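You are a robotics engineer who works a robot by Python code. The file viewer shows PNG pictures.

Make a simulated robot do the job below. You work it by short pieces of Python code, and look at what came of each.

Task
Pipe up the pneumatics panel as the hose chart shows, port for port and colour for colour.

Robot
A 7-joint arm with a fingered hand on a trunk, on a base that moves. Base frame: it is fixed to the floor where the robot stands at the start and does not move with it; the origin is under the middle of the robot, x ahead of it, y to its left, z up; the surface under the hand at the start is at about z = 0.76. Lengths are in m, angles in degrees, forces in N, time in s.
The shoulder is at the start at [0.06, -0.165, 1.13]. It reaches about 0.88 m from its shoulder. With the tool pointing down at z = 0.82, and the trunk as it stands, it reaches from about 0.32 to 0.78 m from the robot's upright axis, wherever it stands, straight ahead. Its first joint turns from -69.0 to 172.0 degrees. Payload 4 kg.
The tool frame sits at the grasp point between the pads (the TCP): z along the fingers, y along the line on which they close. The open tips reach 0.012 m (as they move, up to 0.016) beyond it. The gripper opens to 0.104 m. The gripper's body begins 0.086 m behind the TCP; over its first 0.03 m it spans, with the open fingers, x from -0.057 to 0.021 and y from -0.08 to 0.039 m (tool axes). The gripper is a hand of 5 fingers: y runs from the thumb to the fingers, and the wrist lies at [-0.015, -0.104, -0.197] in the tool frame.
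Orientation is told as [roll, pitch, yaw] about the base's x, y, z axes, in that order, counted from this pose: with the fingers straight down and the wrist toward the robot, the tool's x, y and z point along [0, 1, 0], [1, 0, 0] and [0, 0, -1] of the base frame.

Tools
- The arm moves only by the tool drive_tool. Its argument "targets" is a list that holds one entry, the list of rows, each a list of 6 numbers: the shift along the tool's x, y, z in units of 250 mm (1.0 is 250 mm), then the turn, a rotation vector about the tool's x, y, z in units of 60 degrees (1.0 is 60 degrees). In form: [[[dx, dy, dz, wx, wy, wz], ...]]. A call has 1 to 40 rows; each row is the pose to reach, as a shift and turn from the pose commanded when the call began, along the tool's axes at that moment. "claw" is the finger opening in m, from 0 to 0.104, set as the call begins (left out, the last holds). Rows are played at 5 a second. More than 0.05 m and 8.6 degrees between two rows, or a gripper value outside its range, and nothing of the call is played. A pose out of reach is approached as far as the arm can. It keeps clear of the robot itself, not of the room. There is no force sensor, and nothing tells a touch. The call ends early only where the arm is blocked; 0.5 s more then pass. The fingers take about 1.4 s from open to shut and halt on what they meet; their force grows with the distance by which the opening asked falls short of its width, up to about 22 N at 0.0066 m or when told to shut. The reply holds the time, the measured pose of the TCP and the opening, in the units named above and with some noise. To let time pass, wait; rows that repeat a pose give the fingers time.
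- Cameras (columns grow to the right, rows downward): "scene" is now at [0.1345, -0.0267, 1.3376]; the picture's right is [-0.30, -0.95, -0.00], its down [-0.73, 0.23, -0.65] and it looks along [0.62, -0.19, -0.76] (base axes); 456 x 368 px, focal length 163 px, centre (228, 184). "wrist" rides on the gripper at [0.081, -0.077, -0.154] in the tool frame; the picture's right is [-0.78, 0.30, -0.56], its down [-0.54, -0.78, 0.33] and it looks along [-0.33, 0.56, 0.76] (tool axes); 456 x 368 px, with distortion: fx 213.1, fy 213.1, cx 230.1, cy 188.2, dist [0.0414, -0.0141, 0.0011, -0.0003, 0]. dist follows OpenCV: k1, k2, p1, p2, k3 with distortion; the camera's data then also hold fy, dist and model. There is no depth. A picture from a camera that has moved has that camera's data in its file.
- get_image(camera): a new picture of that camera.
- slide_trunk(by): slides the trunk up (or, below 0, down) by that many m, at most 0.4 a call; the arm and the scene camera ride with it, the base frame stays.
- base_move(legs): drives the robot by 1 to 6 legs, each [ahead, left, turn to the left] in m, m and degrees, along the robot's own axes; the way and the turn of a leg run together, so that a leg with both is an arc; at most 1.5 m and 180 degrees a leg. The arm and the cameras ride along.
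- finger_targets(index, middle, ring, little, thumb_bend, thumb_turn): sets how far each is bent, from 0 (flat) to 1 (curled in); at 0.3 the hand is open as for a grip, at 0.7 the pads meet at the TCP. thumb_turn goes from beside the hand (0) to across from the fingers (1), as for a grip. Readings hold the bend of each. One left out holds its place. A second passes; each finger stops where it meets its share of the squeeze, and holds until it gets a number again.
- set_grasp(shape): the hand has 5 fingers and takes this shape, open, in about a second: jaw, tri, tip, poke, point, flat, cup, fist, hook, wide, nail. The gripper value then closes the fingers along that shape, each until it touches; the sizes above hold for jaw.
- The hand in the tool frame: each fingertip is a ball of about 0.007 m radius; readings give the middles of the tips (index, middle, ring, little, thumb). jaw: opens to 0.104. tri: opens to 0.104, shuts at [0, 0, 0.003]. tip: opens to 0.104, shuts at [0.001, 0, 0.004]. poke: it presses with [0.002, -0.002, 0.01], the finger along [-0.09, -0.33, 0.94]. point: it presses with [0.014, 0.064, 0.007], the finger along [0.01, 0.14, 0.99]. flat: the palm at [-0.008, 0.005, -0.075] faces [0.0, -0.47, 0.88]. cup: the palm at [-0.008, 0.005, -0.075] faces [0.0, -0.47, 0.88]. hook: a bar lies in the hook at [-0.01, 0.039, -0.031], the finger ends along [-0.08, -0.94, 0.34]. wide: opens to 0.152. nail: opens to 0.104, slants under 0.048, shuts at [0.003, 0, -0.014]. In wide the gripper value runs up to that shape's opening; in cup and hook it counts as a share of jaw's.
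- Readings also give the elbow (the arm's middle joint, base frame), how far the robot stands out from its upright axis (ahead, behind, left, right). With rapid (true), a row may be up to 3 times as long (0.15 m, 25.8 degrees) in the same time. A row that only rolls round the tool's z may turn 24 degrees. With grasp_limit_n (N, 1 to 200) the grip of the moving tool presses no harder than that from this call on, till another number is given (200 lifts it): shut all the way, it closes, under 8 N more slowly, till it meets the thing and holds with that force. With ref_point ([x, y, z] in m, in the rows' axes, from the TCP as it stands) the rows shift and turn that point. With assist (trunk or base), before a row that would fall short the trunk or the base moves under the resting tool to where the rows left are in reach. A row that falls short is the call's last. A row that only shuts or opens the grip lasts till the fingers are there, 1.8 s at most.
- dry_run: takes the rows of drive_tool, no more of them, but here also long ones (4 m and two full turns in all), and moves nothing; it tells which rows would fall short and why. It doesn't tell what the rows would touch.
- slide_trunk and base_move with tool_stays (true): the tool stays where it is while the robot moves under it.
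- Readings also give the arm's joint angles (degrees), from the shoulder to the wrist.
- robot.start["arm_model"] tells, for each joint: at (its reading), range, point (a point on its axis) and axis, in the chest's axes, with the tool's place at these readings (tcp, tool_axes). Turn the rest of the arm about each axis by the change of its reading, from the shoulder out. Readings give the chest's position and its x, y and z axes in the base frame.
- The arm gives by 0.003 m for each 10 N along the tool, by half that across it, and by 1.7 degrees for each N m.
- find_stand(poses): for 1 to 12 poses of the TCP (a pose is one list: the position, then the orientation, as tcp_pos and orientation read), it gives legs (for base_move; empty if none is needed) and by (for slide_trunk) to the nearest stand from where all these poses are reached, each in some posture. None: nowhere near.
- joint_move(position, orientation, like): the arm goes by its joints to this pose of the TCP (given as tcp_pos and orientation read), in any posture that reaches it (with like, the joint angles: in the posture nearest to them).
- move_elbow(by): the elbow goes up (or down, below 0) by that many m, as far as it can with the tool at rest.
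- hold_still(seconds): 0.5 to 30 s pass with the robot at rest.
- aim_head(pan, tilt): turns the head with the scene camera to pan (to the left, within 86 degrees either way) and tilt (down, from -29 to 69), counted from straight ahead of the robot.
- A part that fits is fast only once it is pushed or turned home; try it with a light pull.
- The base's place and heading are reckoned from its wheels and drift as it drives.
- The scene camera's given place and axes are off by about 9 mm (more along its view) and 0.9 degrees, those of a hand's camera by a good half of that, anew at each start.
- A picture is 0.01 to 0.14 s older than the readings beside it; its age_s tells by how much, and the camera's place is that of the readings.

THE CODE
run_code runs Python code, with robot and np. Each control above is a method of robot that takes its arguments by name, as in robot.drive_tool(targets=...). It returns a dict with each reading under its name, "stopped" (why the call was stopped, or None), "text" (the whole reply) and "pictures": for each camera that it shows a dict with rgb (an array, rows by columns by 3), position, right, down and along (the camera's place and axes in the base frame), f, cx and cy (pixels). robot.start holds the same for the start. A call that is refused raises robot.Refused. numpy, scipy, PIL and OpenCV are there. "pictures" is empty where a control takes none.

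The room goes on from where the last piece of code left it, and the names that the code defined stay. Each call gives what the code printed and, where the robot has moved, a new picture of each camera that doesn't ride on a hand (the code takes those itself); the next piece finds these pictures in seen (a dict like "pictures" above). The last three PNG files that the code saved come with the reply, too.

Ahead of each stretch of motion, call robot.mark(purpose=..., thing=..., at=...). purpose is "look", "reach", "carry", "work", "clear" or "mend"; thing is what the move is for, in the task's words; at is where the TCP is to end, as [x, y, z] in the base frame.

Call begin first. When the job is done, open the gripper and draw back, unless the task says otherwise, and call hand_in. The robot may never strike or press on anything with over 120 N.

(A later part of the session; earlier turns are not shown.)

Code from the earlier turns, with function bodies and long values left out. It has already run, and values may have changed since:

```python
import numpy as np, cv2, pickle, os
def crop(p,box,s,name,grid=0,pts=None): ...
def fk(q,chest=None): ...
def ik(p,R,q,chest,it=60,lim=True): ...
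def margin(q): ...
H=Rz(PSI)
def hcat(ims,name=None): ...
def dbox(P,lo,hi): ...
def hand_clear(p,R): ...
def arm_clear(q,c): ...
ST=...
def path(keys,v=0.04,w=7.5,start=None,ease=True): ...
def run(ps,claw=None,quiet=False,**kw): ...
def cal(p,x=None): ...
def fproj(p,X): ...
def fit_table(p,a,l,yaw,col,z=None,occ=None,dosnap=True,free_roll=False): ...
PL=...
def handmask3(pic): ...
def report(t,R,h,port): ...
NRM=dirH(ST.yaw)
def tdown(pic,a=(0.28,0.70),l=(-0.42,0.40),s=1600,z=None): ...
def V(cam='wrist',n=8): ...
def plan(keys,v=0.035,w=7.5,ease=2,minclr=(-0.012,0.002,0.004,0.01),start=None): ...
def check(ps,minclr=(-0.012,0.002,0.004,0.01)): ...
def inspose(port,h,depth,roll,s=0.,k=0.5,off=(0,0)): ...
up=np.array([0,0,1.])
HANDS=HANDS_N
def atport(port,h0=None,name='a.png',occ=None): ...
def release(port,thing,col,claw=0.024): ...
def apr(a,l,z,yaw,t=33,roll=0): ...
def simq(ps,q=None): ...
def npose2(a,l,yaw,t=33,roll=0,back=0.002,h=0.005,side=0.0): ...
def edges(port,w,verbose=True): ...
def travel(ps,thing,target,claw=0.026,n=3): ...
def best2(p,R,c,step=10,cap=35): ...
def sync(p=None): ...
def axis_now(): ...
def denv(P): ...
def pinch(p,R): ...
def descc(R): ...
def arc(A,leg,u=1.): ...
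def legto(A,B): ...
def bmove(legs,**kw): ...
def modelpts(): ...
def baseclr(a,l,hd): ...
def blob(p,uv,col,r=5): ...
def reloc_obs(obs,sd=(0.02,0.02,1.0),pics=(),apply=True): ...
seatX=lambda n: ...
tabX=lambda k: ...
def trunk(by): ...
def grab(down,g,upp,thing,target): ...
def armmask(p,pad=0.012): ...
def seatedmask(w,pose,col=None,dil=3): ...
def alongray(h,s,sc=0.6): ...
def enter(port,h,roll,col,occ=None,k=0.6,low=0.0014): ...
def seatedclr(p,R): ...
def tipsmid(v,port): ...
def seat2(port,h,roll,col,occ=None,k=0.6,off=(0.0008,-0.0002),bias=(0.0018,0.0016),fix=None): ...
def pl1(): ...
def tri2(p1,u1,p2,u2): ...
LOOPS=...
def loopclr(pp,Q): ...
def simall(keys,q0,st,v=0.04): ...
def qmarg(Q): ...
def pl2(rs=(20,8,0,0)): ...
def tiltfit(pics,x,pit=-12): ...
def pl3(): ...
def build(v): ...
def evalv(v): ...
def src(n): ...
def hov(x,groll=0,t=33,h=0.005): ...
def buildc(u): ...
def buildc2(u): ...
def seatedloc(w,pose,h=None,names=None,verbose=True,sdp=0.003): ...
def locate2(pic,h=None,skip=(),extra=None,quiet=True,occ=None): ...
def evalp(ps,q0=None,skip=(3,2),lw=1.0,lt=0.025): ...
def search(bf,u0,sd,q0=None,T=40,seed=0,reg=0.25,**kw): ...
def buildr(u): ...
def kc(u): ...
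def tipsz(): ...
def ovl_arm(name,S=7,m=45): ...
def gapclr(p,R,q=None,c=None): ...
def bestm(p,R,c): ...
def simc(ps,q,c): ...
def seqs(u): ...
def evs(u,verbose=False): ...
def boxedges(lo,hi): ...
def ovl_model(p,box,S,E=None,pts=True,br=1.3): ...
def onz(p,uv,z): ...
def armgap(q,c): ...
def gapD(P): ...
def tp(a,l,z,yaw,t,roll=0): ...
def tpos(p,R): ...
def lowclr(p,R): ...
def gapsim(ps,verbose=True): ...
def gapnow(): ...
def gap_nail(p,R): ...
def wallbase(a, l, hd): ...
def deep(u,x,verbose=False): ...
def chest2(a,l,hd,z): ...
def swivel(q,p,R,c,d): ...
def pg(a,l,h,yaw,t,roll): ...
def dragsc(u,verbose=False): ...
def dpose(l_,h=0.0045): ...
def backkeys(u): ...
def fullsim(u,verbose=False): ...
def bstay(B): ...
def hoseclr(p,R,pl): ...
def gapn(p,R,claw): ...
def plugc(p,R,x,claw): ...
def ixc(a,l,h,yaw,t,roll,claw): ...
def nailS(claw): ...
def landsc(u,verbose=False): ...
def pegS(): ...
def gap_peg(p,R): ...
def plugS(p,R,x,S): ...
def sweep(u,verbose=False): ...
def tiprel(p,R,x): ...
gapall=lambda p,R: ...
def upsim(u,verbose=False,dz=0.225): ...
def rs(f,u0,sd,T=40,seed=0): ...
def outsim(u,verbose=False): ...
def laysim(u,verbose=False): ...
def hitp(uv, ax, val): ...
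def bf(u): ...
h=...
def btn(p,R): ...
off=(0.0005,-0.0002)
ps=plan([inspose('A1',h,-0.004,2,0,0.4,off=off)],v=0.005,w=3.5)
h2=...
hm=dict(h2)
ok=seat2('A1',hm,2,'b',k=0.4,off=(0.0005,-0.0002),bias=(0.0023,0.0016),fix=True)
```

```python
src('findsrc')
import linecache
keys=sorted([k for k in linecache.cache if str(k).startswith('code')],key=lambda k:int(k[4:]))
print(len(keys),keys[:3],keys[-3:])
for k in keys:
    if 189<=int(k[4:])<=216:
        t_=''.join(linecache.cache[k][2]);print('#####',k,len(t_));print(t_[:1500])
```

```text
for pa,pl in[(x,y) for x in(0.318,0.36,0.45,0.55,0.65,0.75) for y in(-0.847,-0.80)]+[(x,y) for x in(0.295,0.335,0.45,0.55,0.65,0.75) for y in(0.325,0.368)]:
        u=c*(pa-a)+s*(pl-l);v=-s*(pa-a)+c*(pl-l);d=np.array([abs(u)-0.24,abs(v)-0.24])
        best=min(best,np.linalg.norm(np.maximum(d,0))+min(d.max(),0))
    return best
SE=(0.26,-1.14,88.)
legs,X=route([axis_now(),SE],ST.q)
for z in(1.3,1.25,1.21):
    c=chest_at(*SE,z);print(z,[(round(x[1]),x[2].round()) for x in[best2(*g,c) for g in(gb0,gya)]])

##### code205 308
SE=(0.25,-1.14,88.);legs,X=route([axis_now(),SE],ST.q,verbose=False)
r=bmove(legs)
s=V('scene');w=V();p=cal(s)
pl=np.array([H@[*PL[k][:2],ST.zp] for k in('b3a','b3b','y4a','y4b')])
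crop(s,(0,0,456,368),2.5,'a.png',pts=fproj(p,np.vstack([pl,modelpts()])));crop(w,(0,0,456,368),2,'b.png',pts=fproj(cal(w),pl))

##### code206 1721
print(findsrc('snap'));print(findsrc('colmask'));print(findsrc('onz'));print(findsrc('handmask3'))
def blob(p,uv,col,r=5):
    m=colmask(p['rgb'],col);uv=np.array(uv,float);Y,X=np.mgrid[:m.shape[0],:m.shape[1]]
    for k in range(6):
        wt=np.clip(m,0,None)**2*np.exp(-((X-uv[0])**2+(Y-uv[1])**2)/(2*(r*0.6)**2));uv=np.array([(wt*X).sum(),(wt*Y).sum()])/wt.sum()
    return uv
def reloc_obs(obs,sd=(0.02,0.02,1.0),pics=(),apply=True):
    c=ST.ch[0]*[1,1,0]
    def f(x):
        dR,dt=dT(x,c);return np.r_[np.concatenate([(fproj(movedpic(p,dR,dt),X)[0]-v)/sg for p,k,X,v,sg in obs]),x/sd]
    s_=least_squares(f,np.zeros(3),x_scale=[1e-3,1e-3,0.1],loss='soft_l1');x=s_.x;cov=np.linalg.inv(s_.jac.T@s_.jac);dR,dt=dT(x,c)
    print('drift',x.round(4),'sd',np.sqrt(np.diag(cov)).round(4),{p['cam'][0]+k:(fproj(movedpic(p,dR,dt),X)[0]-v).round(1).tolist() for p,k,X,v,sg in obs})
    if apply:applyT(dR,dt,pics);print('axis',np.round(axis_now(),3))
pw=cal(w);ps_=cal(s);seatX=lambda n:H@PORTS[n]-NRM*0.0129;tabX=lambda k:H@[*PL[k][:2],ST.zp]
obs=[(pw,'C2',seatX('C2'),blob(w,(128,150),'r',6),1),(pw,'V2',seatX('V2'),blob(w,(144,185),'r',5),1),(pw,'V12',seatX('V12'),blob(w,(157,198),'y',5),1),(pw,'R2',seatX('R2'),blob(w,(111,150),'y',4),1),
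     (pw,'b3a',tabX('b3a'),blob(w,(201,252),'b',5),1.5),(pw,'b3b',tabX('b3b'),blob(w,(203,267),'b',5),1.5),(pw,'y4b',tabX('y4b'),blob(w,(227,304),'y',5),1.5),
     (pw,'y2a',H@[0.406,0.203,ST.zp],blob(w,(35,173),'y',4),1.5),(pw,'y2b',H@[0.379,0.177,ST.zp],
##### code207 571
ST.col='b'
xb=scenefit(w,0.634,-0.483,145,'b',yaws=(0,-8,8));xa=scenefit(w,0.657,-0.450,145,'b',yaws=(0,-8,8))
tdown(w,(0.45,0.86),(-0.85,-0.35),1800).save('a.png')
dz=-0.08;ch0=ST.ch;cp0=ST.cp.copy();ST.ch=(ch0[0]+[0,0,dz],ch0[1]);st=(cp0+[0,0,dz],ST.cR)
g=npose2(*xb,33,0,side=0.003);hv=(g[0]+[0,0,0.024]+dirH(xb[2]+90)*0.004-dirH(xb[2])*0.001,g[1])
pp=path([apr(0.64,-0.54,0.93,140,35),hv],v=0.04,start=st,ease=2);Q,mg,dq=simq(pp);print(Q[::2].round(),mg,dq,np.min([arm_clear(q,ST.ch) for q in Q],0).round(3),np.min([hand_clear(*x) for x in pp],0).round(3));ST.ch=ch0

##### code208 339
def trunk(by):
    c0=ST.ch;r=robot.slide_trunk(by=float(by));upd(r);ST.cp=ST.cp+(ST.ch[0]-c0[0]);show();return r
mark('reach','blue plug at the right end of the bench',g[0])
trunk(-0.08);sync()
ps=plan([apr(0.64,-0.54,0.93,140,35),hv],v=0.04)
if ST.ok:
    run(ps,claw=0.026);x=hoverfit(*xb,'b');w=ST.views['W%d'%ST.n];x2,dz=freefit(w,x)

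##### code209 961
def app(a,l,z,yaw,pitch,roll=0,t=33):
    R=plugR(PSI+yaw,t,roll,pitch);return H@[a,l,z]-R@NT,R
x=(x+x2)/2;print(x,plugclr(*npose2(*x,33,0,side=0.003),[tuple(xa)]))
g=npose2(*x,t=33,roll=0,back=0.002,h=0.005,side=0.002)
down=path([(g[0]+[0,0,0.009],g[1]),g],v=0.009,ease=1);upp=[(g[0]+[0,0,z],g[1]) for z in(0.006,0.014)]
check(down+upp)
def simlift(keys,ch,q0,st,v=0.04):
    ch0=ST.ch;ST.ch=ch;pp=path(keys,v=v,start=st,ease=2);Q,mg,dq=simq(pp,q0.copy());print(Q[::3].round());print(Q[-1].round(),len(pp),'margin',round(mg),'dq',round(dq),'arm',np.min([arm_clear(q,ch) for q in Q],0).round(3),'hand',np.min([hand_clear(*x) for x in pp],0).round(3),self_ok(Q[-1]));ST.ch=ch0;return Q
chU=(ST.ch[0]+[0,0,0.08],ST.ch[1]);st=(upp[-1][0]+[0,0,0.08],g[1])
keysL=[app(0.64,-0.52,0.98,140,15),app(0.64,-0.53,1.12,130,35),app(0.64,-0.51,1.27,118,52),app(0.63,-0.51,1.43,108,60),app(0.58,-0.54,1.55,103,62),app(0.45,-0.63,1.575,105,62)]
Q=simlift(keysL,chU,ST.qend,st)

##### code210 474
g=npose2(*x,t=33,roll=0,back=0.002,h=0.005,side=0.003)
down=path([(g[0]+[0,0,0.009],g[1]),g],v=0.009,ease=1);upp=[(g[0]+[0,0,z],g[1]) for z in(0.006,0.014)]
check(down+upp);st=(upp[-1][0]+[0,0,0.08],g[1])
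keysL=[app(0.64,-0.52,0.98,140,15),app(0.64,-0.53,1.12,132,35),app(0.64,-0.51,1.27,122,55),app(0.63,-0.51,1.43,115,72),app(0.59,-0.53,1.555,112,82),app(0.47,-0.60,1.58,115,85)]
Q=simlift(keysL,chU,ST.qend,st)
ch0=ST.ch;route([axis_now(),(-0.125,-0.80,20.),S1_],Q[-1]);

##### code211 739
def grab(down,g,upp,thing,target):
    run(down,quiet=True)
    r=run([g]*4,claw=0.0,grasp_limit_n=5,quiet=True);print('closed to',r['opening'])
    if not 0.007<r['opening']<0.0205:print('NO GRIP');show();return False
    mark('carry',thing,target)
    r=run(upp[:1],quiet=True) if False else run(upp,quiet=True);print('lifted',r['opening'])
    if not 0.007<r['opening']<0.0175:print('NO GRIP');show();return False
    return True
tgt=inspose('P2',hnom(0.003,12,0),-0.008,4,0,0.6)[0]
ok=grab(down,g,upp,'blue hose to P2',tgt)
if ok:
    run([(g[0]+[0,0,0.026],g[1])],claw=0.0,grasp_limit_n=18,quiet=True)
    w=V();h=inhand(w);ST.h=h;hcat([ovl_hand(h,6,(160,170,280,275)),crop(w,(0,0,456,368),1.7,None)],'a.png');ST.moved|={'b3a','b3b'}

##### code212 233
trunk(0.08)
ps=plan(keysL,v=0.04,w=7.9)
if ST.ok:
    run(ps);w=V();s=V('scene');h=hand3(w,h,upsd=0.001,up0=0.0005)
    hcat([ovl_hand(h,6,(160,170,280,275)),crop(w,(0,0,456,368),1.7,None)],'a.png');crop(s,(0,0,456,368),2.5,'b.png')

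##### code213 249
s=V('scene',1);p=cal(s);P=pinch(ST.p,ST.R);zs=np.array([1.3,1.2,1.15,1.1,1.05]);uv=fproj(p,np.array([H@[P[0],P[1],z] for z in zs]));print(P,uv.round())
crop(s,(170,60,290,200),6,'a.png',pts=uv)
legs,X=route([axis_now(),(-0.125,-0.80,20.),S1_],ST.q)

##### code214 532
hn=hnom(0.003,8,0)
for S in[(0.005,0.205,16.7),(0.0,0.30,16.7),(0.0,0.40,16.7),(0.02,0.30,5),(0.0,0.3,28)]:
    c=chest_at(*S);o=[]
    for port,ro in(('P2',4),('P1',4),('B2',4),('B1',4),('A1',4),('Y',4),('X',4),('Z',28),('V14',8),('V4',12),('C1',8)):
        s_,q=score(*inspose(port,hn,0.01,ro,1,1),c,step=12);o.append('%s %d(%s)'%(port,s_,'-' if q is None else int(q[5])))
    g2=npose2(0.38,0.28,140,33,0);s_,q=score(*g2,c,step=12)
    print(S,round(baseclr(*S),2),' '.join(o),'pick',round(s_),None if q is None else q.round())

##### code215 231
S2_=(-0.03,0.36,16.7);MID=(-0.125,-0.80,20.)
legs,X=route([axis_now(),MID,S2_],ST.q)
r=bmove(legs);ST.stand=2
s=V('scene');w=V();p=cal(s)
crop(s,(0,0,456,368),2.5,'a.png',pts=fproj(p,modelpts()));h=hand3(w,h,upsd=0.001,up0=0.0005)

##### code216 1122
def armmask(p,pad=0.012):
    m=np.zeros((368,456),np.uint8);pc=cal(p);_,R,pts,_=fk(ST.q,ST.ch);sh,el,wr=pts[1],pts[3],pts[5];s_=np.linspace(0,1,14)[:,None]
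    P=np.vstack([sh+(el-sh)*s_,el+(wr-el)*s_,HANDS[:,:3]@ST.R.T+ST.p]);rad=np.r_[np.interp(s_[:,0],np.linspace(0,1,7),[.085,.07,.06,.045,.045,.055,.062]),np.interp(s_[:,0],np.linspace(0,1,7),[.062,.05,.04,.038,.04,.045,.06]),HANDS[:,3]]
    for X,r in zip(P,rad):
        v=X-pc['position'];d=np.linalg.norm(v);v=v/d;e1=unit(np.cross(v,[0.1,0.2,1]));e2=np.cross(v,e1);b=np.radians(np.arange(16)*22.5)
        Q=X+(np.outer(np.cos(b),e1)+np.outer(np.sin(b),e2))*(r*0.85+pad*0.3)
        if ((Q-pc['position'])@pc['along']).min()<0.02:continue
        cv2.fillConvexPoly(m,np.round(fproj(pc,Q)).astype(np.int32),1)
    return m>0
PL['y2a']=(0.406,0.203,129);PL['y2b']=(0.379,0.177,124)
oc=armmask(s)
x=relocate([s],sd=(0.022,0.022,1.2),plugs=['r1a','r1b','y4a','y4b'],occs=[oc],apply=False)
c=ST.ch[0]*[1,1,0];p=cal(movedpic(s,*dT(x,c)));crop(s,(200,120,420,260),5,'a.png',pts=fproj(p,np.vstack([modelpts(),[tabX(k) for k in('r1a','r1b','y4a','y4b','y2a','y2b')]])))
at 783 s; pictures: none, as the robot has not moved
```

```python
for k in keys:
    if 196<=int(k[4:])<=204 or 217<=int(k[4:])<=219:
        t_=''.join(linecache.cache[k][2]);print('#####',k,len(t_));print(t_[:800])
print(PL['y4a'],PL['y4b'])
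s=V('scene',14)
tdown(s,(0.40,0.86),(-0.88,-0.35),1800).save('a.png')
crop(s,(200,110,456,270),4,'b.png')
```

```text
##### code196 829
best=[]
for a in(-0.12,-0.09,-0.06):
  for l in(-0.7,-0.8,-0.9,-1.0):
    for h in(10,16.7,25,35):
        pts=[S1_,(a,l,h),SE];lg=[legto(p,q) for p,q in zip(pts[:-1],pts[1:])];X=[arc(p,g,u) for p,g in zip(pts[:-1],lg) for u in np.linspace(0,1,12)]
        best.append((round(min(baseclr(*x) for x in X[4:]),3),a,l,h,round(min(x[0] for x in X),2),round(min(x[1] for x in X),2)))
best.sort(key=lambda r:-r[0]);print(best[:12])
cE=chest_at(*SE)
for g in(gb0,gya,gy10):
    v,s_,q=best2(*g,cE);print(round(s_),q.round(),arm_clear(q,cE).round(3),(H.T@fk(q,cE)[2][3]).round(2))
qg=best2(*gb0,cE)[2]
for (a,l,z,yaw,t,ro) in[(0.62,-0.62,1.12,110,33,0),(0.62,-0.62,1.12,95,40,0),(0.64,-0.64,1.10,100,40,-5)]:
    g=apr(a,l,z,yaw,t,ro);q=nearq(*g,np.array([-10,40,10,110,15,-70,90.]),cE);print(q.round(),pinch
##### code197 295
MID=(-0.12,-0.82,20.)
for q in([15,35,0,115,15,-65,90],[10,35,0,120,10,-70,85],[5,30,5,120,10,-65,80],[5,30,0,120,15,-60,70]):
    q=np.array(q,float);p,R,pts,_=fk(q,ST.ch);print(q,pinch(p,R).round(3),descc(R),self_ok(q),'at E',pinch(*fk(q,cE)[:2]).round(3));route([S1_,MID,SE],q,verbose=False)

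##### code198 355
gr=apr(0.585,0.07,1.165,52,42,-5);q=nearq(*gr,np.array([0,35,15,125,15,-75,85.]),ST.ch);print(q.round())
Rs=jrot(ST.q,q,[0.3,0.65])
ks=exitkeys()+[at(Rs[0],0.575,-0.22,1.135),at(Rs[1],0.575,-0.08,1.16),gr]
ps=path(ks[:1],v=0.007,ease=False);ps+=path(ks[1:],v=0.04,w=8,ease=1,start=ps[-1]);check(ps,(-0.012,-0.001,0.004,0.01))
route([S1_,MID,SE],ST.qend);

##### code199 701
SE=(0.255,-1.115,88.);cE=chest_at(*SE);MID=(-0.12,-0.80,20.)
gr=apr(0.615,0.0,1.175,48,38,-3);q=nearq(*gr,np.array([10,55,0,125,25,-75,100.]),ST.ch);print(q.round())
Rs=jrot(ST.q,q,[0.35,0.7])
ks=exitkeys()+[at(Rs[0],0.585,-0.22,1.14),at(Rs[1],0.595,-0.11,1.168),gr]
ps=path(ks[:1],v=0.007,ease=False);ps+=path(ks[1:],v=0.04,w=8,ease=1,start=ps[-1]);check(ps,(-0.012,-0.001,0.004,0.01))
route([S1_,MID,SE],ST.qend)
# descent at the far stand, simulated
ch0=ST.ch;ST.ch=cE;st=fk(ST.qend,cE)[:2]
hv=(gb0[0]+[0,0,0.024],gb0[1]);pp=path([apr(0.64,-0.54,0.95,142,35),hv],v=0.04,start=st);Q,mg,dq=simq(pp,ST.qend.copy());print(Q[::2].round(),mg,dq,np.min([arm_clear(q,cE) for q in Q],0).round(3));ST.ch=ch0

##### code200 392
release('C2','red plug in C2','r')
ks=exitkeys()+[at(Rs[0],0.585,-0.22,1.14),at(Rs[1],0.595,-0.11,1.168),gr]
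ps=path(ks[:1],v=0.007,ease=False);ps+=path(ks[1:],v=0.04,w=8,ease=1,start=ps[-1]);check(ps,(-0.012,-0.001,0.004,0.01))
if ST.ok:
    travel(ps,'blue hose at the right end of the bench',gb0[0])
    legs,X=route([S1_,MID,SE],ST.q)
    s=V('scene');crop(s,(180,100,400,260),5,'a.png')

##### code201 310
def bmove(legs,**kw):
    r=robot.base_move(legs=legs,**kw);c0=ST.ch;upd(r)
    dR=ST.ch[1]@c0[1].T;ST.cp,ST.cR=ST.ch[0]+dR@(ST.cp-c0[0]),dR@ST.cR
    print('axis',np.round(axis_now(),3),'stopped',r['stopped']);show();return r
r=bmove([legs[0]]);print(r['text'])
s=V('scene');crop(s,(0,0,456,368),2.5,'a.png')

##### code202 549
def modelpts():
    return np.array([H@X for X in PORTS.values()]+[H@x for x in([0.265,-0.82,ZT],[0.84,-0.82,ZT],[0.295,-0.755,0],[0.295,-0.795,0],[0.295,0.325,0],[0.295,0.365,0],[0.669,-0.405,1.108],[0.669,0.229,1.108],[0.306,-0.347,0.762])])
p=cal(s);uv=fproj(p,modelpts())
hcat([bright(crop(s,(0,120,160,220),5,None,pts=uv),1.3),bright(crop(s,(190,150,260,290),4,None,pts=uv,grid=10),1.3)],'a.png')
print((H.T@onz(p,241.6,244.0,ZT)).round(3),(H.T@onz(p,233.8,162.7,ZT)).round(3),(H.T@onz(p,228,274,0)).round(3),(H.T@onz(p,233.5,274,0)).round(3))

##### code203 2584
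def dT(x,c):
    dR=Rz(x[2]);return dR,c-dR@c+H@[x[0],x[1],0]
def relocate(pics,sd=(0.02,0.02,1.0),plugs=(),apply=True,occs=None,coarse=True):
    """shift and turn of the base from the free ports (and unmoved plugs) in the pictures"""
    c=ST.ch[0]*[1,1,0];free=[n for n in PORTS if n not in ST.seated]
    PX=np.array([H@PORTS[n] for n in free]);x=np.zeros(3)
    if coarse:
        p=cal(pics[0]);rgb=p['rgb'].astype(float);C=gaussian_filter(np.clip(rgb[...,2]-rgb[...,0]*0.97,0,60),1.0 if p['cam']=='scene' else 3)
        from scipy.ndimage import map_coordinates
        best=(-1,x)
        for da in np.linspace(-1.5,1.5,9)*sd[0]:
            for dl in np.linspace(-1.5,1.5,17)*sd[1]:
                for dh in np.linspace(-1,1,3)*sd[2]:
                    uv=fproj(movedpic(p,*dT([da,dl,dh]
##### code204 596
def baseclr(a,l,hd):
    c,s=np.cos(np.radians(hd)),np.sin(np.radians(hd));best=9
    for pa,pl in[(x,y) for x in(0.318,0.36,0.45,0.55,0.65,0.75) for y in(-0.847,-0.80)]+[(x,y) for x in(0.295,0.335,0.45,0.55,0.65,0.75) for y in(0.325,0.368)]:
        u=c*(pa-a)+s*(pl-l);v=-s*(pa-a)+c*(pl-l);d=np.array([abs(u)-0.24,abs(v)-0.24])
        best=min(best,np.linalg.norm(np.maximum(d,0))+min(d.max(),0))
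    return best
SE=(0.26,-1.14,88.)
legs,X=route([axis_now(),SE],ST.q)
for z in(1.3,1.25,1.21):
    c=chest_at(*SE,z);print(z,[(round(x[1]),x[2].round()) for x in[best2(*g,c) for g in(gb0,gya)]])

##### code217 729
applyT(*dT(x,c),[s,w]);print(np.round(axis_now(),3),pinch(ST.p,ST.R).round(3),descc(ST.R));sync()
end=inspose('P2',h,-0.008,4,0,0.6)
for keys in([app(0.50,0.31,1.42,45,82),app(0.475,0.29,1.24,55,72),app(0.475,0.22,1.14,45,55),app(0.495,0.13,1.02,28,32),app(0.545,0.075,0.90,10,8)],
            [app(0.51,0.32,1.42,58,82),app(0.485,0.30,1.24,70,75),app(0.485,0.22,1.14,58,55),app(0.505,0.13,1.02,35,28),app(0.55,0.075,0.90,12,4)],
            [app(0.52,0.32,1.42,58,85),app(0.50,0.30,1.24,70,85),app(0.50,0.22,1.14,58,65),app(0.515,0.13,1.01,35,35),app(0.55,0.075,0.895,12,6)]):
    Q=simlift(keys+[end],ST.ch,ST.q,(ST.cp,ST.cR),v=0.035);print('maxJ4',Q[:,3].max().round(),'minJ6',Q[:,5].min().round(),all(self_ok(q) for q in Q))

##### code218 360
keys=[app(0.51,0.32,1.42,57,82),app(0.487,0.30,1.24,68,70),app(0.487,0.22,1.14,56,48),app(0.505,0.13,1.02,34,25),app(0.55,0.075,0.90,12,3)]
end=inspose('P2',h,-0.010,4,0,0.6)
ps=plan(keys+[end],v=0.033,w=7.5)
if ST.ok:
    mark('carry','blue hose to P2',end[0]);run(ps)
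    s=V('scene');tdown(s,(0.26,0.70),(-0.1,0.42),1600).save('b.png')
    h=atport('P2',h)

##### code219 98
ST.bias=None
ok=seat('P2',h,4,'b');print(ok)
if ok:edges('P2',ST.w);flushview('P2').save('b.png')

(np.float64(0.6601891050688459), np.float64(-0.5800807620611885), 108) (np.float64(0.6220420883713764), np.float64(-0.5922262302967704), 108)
at 783 s; pictures: a.png, b.png
```

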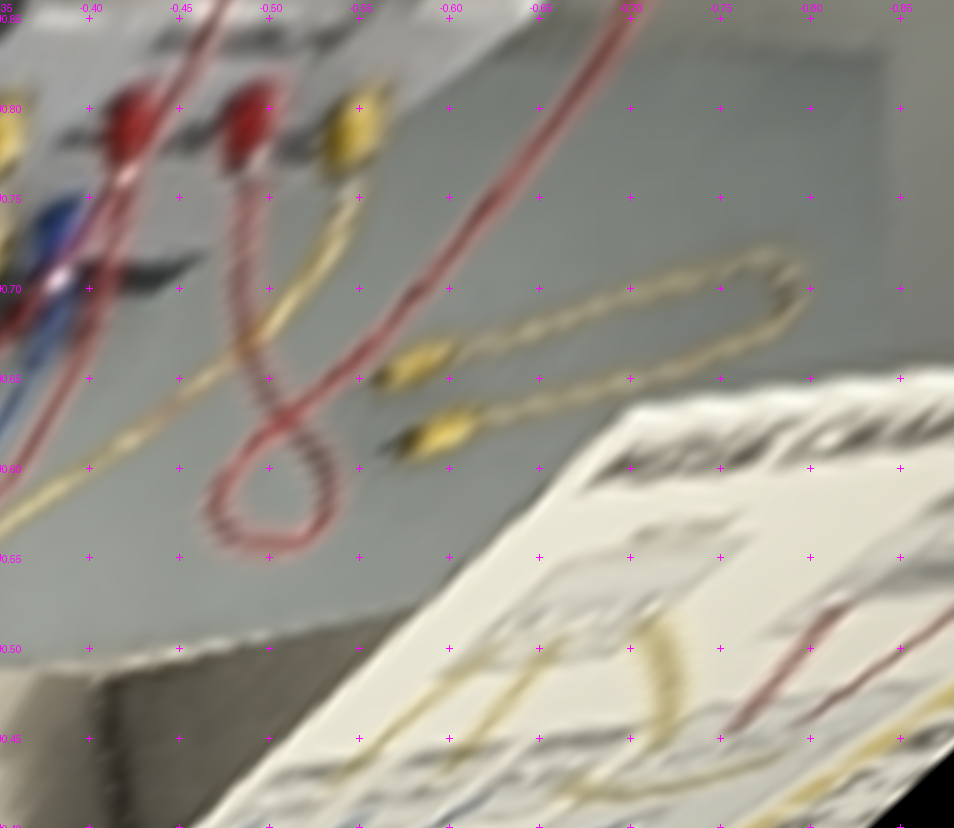

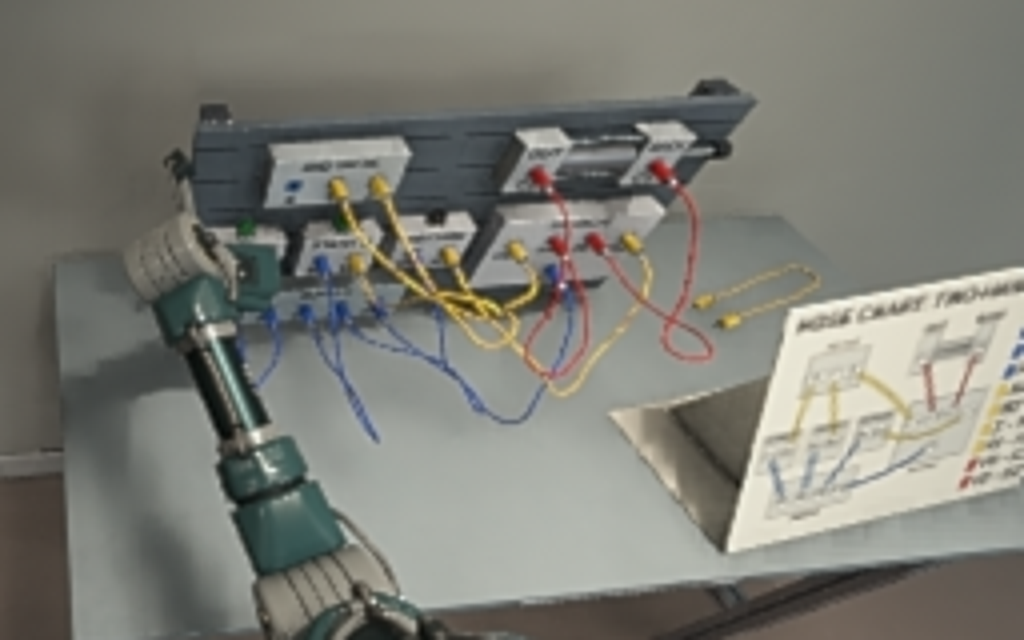

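```python
for n in ['score','best2','nearq','apr','self_ok','_denv3','descc']:
    try:src(n)
    except Exception as e:print(n,e)
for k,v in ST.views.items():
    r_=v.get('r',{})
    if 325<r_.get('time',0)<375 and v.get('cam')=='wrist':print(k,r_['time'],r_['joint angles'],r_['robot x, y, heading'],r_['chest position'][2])
```

```text
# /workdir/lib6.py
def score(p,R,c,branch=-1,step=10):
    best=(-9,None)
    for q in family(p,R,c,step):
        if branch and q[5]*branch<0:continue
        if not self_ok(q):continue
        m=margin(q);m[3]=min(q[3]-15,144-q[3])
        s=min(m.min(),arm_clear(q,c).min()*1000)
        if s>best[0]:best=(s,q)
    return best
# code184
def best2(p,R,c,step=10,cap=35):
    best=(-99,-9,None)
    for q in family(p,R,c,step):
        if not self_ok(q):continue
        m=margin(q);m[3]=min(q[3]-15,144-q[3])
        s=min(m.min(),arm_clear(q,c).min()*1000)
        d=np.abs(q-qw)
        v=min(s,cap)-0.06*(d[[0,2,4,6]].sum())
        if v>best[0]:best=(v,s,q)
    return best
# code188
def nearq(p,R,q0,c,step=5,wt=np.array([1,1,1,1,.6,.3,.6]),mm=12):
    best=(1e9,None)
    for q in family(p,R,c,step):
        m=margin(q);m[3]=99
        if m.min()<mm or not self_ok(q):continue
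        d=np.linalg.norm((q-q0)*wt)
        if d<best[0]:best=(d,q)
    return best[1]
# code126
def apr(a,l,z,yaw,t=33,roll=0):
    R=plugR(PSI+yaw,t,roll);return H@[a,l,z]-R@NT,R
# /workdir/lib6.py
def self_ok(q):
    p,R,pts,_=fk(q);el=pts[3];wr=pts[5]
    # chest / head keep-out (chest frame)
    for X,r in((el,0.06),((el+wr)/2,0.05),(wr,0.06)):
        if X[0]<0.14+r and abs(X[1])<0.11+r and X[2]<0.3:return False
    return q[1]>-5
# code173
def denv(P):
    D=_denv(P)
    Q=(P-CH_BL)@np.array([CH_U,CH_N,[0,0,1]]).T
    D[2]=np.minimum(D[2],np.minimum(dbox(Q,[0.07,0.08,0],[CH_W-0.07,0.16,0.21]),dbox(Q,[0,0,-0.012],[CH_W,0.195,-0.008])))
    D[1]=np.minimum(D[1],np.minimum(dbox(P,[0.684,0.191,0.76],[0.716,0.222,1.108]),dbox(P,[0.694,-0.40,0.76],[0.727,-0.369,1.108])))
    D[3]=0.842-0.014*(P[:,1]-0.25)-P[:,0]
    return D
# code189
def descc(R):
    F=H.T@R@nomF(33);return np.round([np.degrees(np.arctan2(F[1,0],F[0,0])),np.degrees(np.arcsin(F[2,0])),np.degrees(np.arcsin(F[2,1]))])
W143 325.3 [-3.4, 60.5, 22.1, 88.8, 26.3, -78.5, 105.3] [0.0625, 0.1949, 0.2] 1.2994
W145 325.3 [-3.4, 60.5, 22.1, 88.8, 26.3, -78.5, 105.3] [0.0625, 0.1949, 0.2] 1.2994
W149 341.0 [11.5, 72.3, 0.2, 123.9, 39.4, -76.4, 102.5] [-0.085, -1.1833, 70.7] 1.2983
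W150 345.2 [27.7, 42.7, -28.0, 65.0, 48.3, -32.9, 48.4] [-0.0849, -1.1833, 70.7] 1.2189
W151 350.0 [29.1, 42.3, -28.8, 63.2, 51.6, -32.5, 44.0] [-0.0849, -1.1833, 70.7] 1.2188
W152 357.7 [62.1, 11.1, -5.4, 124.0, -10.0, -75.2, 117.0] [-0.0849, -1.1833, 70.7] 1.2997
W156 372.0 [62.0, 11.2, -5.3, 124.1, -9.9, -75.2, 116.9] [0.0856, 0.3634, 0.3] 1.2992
at 783 s; pictures: none, as the robot has not moved
```

```python
A0=np.array(axis_now());z0=ST.ch[0][2]
xy=np.array([0.622,-0.592,108.]);gy=npose2(*xy,33,0,side=0.003,h=0.004)
print('hand',hand_clear(*gy).round(3))
qw=np.array([15,45,-10,85,25,-45,80.])
res=[]
for hd in (30,45,60,75,88):
  for a in (-0.08,-0.02,0.05,0.12,0.19,0.25):
    for l in (-0.8,-0.9,-1.0,-1.08,-1.14):
        if baseclr(a,l,hd)<0.05:continue
        for z in (1.3,):
            c=chest2(a,l,hd,z);v,s_,q=best2(*gy,c,step=15)
            if q is not None:res.append((round(s_),a,l,hd,z,round(baseclr(a,l,hd),2),q.round().tolist(),arm_clear(q,c).round(3).tolist()))
for r in sorted(res,key=lambda r:-r[0])[:30]:print(r)
```

```text
hand [-0.002  0.168  0.026  0.176]
(24, 0.05, -1.0, 45, 1.3, np.float64(0.06), [33.0, 12.0, -32.0, 44.0, 19.0, -24.0, 57.0], [0.088, 0.272, 0.024, 0.24])
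(24, 0.12, -1.08, 60, 1.3, np.float64(0.06), [24.0, 12.0, -17.0, 54.0, -1.0, -30.0, 72.0], [0.088, 0.272, 0.024, 0.24])
(24, 0.19, -1.14, 60, 1.3, np.float64(0.08), [30.0, 5.0, -25.0, 48.0, -14.0, -32.0, 89.0], [0.088, 0.272, 0.024, 0.24])
(24, -0.02, -0.9, 75, 1.3, np.float64(0.06), [-5.0, 54.0, -17.0, 65.0, 26.0, -11.0, 88.0], [0.088, 0.272, 0.024, 0.24])
(24, 0.05, -1.08, 75, 1.3, np.float64(0.05), [20.0, 33.0, -19.0, 52.0, 14.0, -25.0, 80.0], [0.088, 0.272, 0.024, 0.24])
(24, 0.12, -1.14, 75, 1.3, np.float64(0.09), [24.0, 23.0, -16.0, 51.0, -1.0, -30.0, 86.0], [0.088, 0.272, 0.024, 0.24])
(24, 0.19, -1.14, 75, 1.3, np.float64(0.08), [17.0, 9.0, -0.0, 62.0, -14.0, -35.0, 77.0], [0.088, 0.272, 0.024, 0.24])
(24, 0.25, -1.14, 75, 1.3, np.float64(0.06), [14.0, 9.0, -10.0, 68.0, -20.0, -41.0, 91.0], [0.088, 0.272, 0.024, 0.24])
(24, -0.02, -1.0, 88, 1.3, np.float64(0.09), [-7.0, 51.0, -6.0, 56.0, 33.0, -13.0, 80.0], [0.088, 0.272, 0.024, 0.24])
(24, 0.05, -1.14, 88, 1.3, np.float64(0.06), [17.0, 35.0, -4.0, 45.0, 16.0, -23.0, 75.0], [0.088, 0.272, 0.024, 0.24])
(24, 0.12, -1.14, 88, 1.3, np.float64(0.06), [10.0, 29.0, -0.0, 61.0, 1.0, -31.0, 86.0], [0.088, 0.272, 0.024, 0.24])
(24, 0.19, -1.14, 88, 1.3, np.float64(0.06), [7.0, 23.0, 1.0, 70.0, -9.0, -38.0, 91.0], [0.088, 0.272, 0.024, 0.24])
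(24, 0.25, -1.14, 88, 1.3, np.float64(0.06), [5.0, 24.0, -10.0, 76.0, -16.0, -45.0, 105.0], [0.088, 0.272, 0.024, 0.24])
(23, -0.02, -1.0, 60, 1.3, np.float64(0.06), [39.0, 34.0, -56.0, 39.0, 42.0, -12.0, 71.0], [0.088, 0.272, 0.023, 0.24])
(23, -0.02, -1.08, 88, 1.3, np.float64(0.09), [15.0, 48.0, -20.0, 40.0, 43.0, -13.0, 68.0], [0.088, 0.272, 0.023, 0.24])
(22, 0.05, -1.08, 60, 1.3, np.float64(0.1), [35.0, 15.0, -20.0, 37.0, 14.0, -22.0, 61.0], [0.088, 0.272, 0.024, 0.24])
(21, 0.12, -1.08, 45, 1.3, np.float64(0.06), [36.0, -2.0, -25.0, 36.0, -3.0, -23.0, 67.0], [0.088, 0.272, 0.024, 0.24])
(21, -0.02, -0.8, 60, 1.3, np.float64(0.05), [4.0, 55.0, -32.0, 68.0, 37.0, -9.0, 74.0], [0.088, 0.272, 0.021, 0.24])
(21, -0.02, -0.9, 88, 1.3, np.float64(0.09), [-29.0, 48.0, 11.0, 67.0, 38.0, -9.0, 73.0], [0.088, 0.272, 0.021, 0.24])
(19, -0.02, -0.8, 75, 1.3, np.float64(0.09), [-27.0, 52.0, 2.0, 71.0, 51.0, -6.0, 58.0], [0.088, 0.272, 0.019, 0.24])
(18, 0.12, -1.14, 60, 1.3, np.float64(0.11), [37.0, 4.0, -13.0, 33.0, -8.0, -23.0, 72.0], [0.088, 0.272, 0.024, 0.24])
(18, 0.05, -1.14, 75, 1.3, np.float64(0.11), [34.0, 26.0, -21.0, 33.0, 16.0, -19.0, 73.0], [0.088, 0.272, 0.024, 0.24])
(15, -0.02, -0.8, 88, 1.3, np.float64(0.1), [-47.0, 49.0, 15.0, 71.0, 66.0, 2.0, 52.0], [0.088, 0.272, 0.015, 0.24])
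(14, -0.08, -0.9, 75, 1.3, np.float64(0.12), [15.0, 60.0, -48.0, 47.0, -8.0, 2.0, 139.0], [0.088, 0.272, 0.014, 0.24])
(13, -0.02, -1.08, 75, 1.3, np.float64(0.08), [32.0, 31.0, -11.0, 28.0, 44.0, -17.0, 37.0], [0.088, 0.272, 0.019, 0.24])
(12, -0.08, -0.9, 60, 1.3, np.float64(0.07), [27.0, 37.0, -25.0, 38.0, 77.0, -18.0, 13.0], [0.088, 0.272, 0.012, 0.24])
(10, -0.08, -0.8, 60, 1.3, np.float64(0.1), [27.0, 58.0, -66.0, 51.0, 10.0, 5.0, 119.0], [0.088, 0.272, 0.01, 0.24])
(10, -0.08, -1.0, 75, 1.3, np.float64(0.11), [29.0, 39.0, -14.0, 25.0, 82.0, -17.0, 5.0], [0.088, 0.272, 0.011, 0.24])
(10, -0.08, -0.9, 88, 1.3, np.float64(0.15), [-18.0, 59.0, -11.0, 49.0, -9.0, 5.0, 136.0], [0.088, 0.272, 0.01, 0.24])
(9, -0.08, -1.0, 88, 1.3, np.float64(0.15), [18.0, 60.0, -56.0, 34.0, 23.0, 6.0, 122.0], [0.088, 0.272, 0.009, 0.24])
at 783 s; pictures: none, as the robot has not moved
```

```python
LOOPS['A1']=[(0.6,0.182,0.928),(0.55,0.178,0.91),(0.51,0.16,0.86),(0.48,0.12,0.79)]
t_,R_=ST.loc;st=(ST.cp+(t_-ST.cp)*0.8,ST.cR)
ek=[(st[0]-NRM*0.004+up*0.013,ST.cR),(st[0]-NRM*0.028+up*0.04,ST.cR)]
gr=apr(0.575,0.19,1.175,48,36,0)
pe=path(ek[:1],v=0.02,ease=False,start=st)+path([ek[1],apr(0.575,0.188,1.07,22,35,0),gr],v=0.04,w=8,ease=1,start=ek[0])
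Q,mg,dq=simq(pe);print(Q[::2].round(),qmarg(Q),loopclr(pe,Q),np.min([hand_clear(*x) for x in pe],0).round(3));qr=Q[-1]
print('elbow',(H.T@fk(qr,ST.ch)[2][3]).round(3))
def routechk(pts,q,z=None,n=12):
    z=z0 if z is None else z
    legs=[legto(a,b) for a,b in zip(pts[:-1],pts[1:])];X=[arc(a,lg,u) for a,lg in zip(pts[:-1],legs) for u in np.linspace(0,1,n)]
    hc=[];ac=[];P=[]
    for x in X:
        c=chest2(*x,z);p,R,_,_=fk(q,c);hc.append(hand_clear(p,R));ac.append(arm_clear(q,c));P.append(pinch(p,R))
    print('legs',legs,'base',np.round([baseclr(*x) for x in X],2).tolist(),'min a',round(min(x[0] for x in X),2),'\n hand',np.min(hc,0).round(3),'arm',np.min(ac,0).round(3),'end',P[-1].round(3),descc(R))
    return legs,X,np.array(P)
for MID,SE2 in (((-0.125,-0.80,20.),(0.15,-1.15,78.)),((-0.125,-0.85,22.),(0.15,-1.15,78.)),((-0.11,-0.9,22.),(0.15,-1.16,78.))):
    routechk([A0,MID,SE2],qr)
```

```text
[[  20.   13.    1.   92.  -30.  -91.  109.]
 [  17.   13.    1.  104.  -29.  -98.  103.]
 [  16.   18.    3.  115.  -19.  -98.   90.]
 [  20.   24.    8.  121.   -4. -100.   77.]
 [  25.   28.   14.  122.   12. -103.   66.]] 11.833033848416974 {'A1': (0.021, 0)} [0.178 0.016 0.463 0.221]
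elbow [0.254 0.111 1.043]
legs [[-0.4533, -1.0853, 2.82], [-0.0874, -0.4564, 58.0]] base [0.07, 0.11, 0.15, 0.19, 0.23, 0.29, 0.37, 0.3, 0.21, 0.14, 0.13, 0.16, 0.16, 0.15, 0.14, 0.13, 0.12, 0.12, 0.11, 0.1, 0.1, 0.1, 0.09, 0.09] min a -0.12 
 hand [0.407 0.098 0.143 0.186] arm [0.221 0.259 0.131 0.247] end [ 0.61  -0.701  1.175] [109.   3.  -0.]
legs [[-0.489, -1.1245, 4.82], [-0.0552, -0.42, 56.0]] base [0.07, 0.11, 0.16, 0.2, 0.25, 0.31, 0.38, 0.28, 0.19, 0.13, 0.13, 0.17, 0.17, 0.16, 0.15, 0.14, 0.14, 0.13, 0.12, 0.11, 0.11, 0.1, 0.1, 0.09] min a -0.12 
 hand [0.407 0.098 0.143 0.186] arm [0.221 0.259 0.134 0.247] end [ 0.61  -0.701  1.175] [109.   3.  -0.]
legs [[-0.4916, -1.1767, 4.82], [-0.0334, -0.3813, 56.0]] base [0.07, 0.11, 0.16, 0.2, 0.25, 0.32, 0.35, 0.25, 0.15, 0.11, 0.13, 0.18, 0.18, 0.17, 0.16, 0.16, 0.15, 0.14, 0.13, 0.13, 0.12, 0.11, 0.11, 0.1] min a -0.11 
 hand [0.407 0.098 0.144 0.185] arm [0.221 0.259 0.131 0.247] end [ 0.61  -0.711  1.175] [109.   3.  -0.]
at 783 s; pictures: none, as the robot has not moved
```

```python
for k,v in list(ST.views.items())[::-1]:
    if v.get('cam')=='scene' and abs(v.get('r',{}).get('time',0)-721.8)<0.1:
        for uv in ((382,187),(405,216),(398,356),(440,210)):print(k,uv,onz(v,np.array(uv,float),0.0).round(2))
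        break
```

```text
S298 (382, 187) [-0.45 -1.79  0.  ]
S298 (405, 216) [-0.74 -1.46  0.  ]
S298 (398, 356) [-0.88 -0.08  0.  ]
S298 (440, 210) [-1.03 -1.85  0.  ]
at 783 s; pictures: none, as the robot has not moved
```

```python
release('A1','blue plug in A1','b')
ek=[(ST.cp-NRM*0.004+up*0.013,ST.cR),(ST.cp-NRM*0.028+up*0.04,ST.cR)]
pe=path(ek[:1],v=0.02,ease=False)+path([ek[1],apr(0.575,0.188,1.07,22,36,0),apr(0.575,0.19,1.175,48,38,0)],v=0.04,w=8,ease=1,start=ek[0])
check(pe)
if ST.ok:
    travel(pe,'last yellow hose at the right end of the bench',gy[0],n=2)
    w=V();s=V('scene')
    hcat([crop(w,(0,0,456,368),1.6,None),crop(s,(200,110,330,240),4.5,None)],'a.png')
    MID=(-0.115,-0.82,21.);SE2=(0.15,-1.15,78.)
    legs,X,P=routechk([np.array(axis_now()),MID,SE2],ST.q)
```

```text
rows 10 hand [0.178 0.014 0.463 0.221] [0 0 5 0] arm [0.178 0.113 0.417 0.28 ] [1 0 9 0] margin 14.0 q [  25.   29.   16.  121.   17. -101.   65.] elbow [0.25 0.11 1.04]
t 786.8 tcpH [0.5802 0.1943 1.1651] err mm [ 0.2 -0.8  2.6] deg [ 0.08 -0.21 -0.22] open 0.0258 q [  25.   29.   16.  122.   17. -101.   66.] elbowH [0.265 0.113 1.042] chest [0.086, 0.3635, 1.301] stopped None
   tips [0.0034, 0.0193, -0.0142] [0.0021, -0.0205, -0.0153] arm clr [0.221 0.264 0.414 0.374]
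legs [[-0.4596, -1.1037, 3.82], [-0.0822, -0.4335, 57.0]] base [0.07, 0.11, 0.15, 0.19, 0.24, 0.3, 0.38, 0.29, 0.2, 0.13, 0.12, 0.15, 0.15, 0.15, 0.14, 0.13, 0.12, 0.12, 0.11, 0.1, 0.1, 0.1, 0.09, 0.09] min a -0.12 
 hand [0.41  0.104 0.145 0.186] arm [0.22  0.263 0.135 0.246] end [ 0.611 -0.705  1.18 ] [109.   5.  -0.]
at 787 s; pictures: scene, a.png
```

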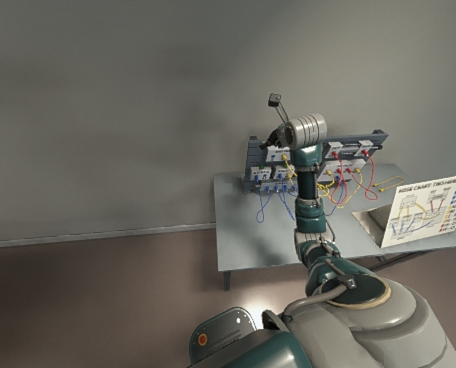

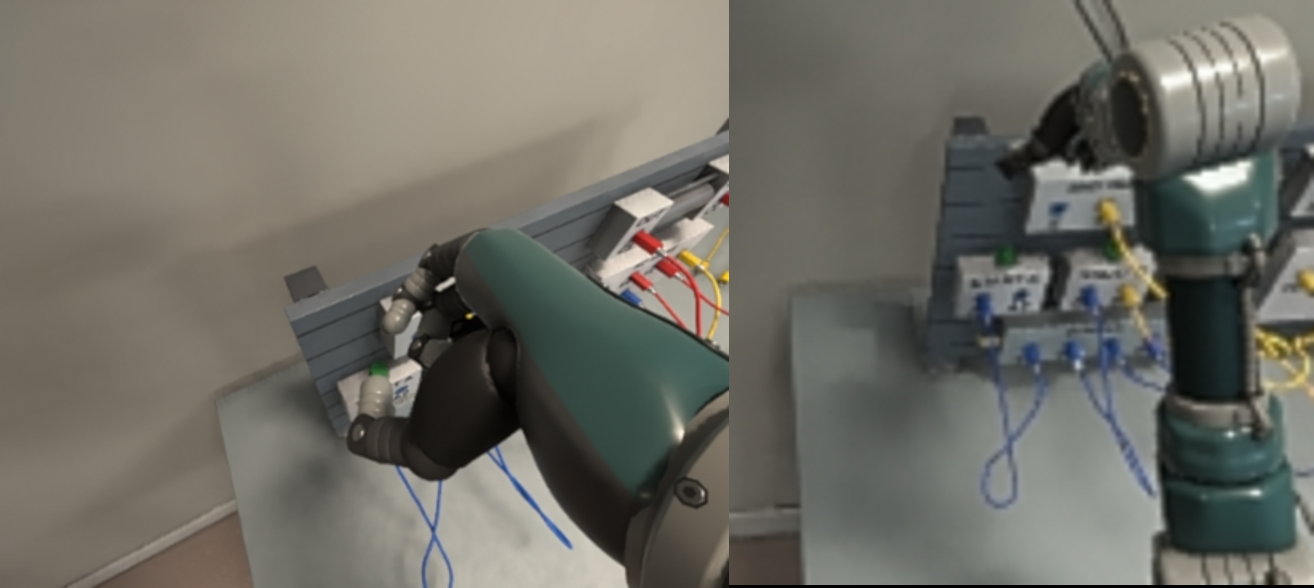

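```python
r=bmove(legs)
s=V('scene',10);w=V()
pl_=np.array([tabX('y4a'),tabX('y4b')]+[seatX(n) for n in ST.seated])
crop(s,(0,0,456,368),2.4,'a.png',pts=fproj(cal(s),np.vstack([pl_,modelpts()[20:]])));crop(w,(0,0,456,368),2.4,'b.png',pts=fproj(cal(w),pl_))
```

```text
axis [ 0.21  -1.173 80.782] stopped None
t 797.3 tcpH [ 0.6413 -0.6903  1.1641] err mm [ 1.7 -0.7  3.8] deg [ 0.26 -0.2  -0.28] open 0.0258 q [  25.   29.   15.  122.   17. -101.   66.] elbowH [ 0.578 -1.025  1.04 ] chest [-0.1245, -1.1796, 1.2994] stopped None
   tips [0.0034, 0.0193, -0.0142] [0.0021, -0.0205, -0.0153] arm clr [0.281 0.425 0.226 0.208]
at 797 s; pictures: scene, a.png, b.png
```

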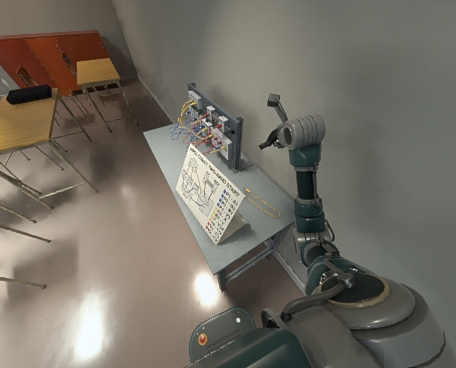

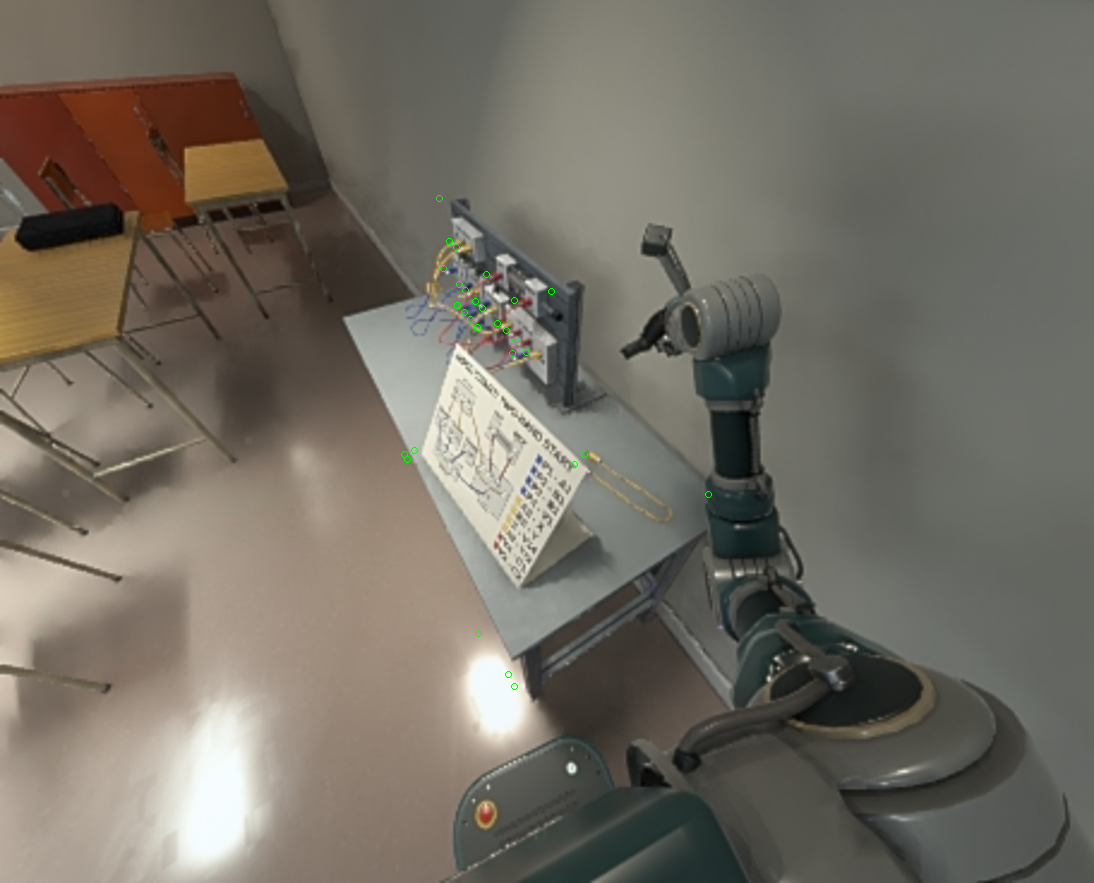

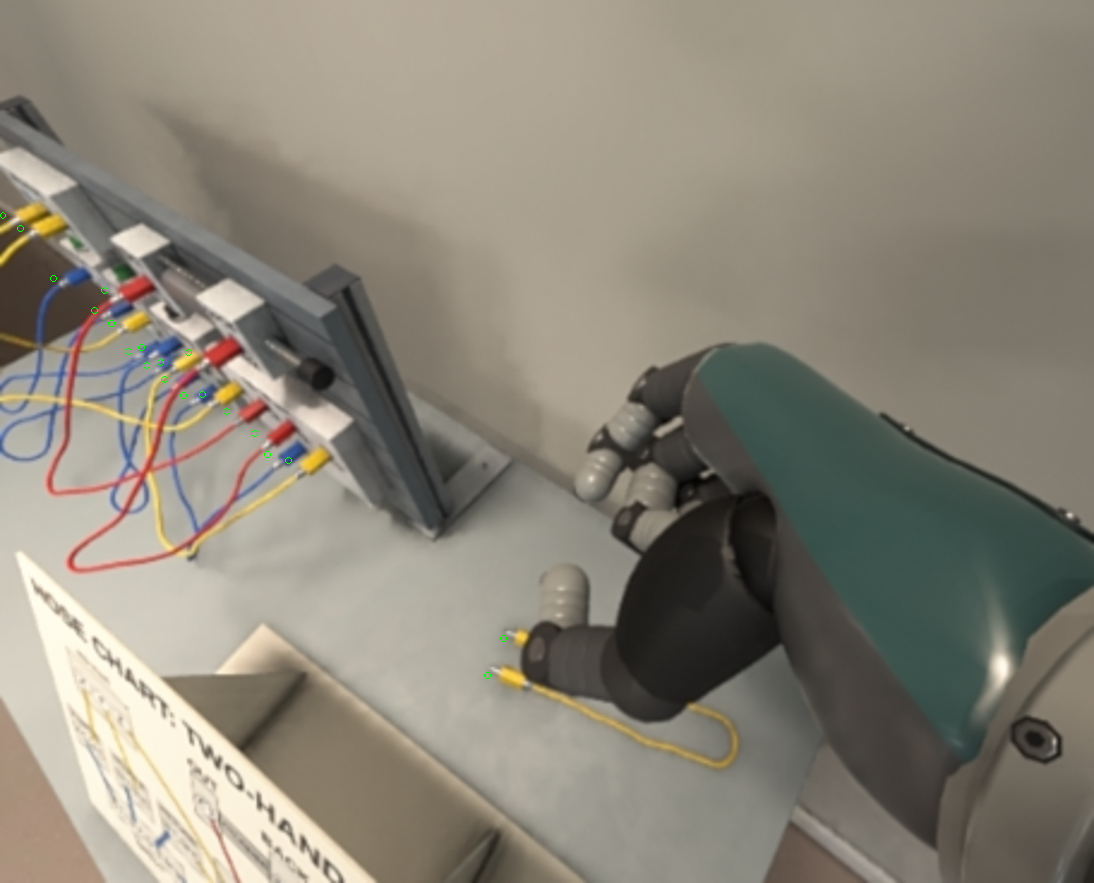

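```python
pw=cal(w);obs=[]
for n,uv in dict(Y=(33,213),Z=(48,226),C1=(135,289),C2=(222,352),V2=(282,433),V4=(253,411),V12=(316,461),V1=(292,453),V14=(228,394),R2=(187,360),B2=(135,322),A1=(77,276)).items():
    obs.append((pw,n,seatX(n),blob(w,np.array(uv)/2.4-0.3,ST.seated[n],4),1.0))
obs.append((pw,'y4b',tabX('y4b'),blob(w,np.array((512,678))/2.4-0.3,'y',5),1.5))
reloc_obs(obs,sd=(0.04,0.04,2.5),pics=[s,w],apply=True)
sync(w);ST.col='y'
crop(s,(150,60,330,300),4,'a.png',pts=fproj(cal(s),np.vstack([pl_,modelpts()[20:]])))
x_,uv,rms=fit_table(cal(w),0.622,-0.592,108,'y',occ=handmask3(w),dosnap=False);print(x_,rms)
tdown(w,(0.30,0.86),(-0.88,-0.30),1600).save('b.png')
```

```text
drift [-0.0078  0.0187  0.6245] sd [0.0042 0.0023 0.2502] {'wY': [-1.9, -1.9], 'wZ': [1.0, 0.8], 'wC1': [0.0, -0.3], 'wC2': [-0.3, 0.2], 'wV2': [-0.1, -0.2], 'wV4': [0.2, -0.3], 'wV12': [0.4, 0.3], 'wV1': [0.1, 0.2], 'wV14': [0.2, -0.0], 'wR2': [-0.7, -0.1], 'wB2': [-0.1, -0.1], 'wA1': [0.0, -0.3], 'wy4b': [0.3, 0.6]}
axis [ 0.202 -1.155 81.406]
[  0.6231  -0.5912 108.3097  -0.006 ] 2.4106586589322143
at 797 s; pictures: a.png, b.png
```

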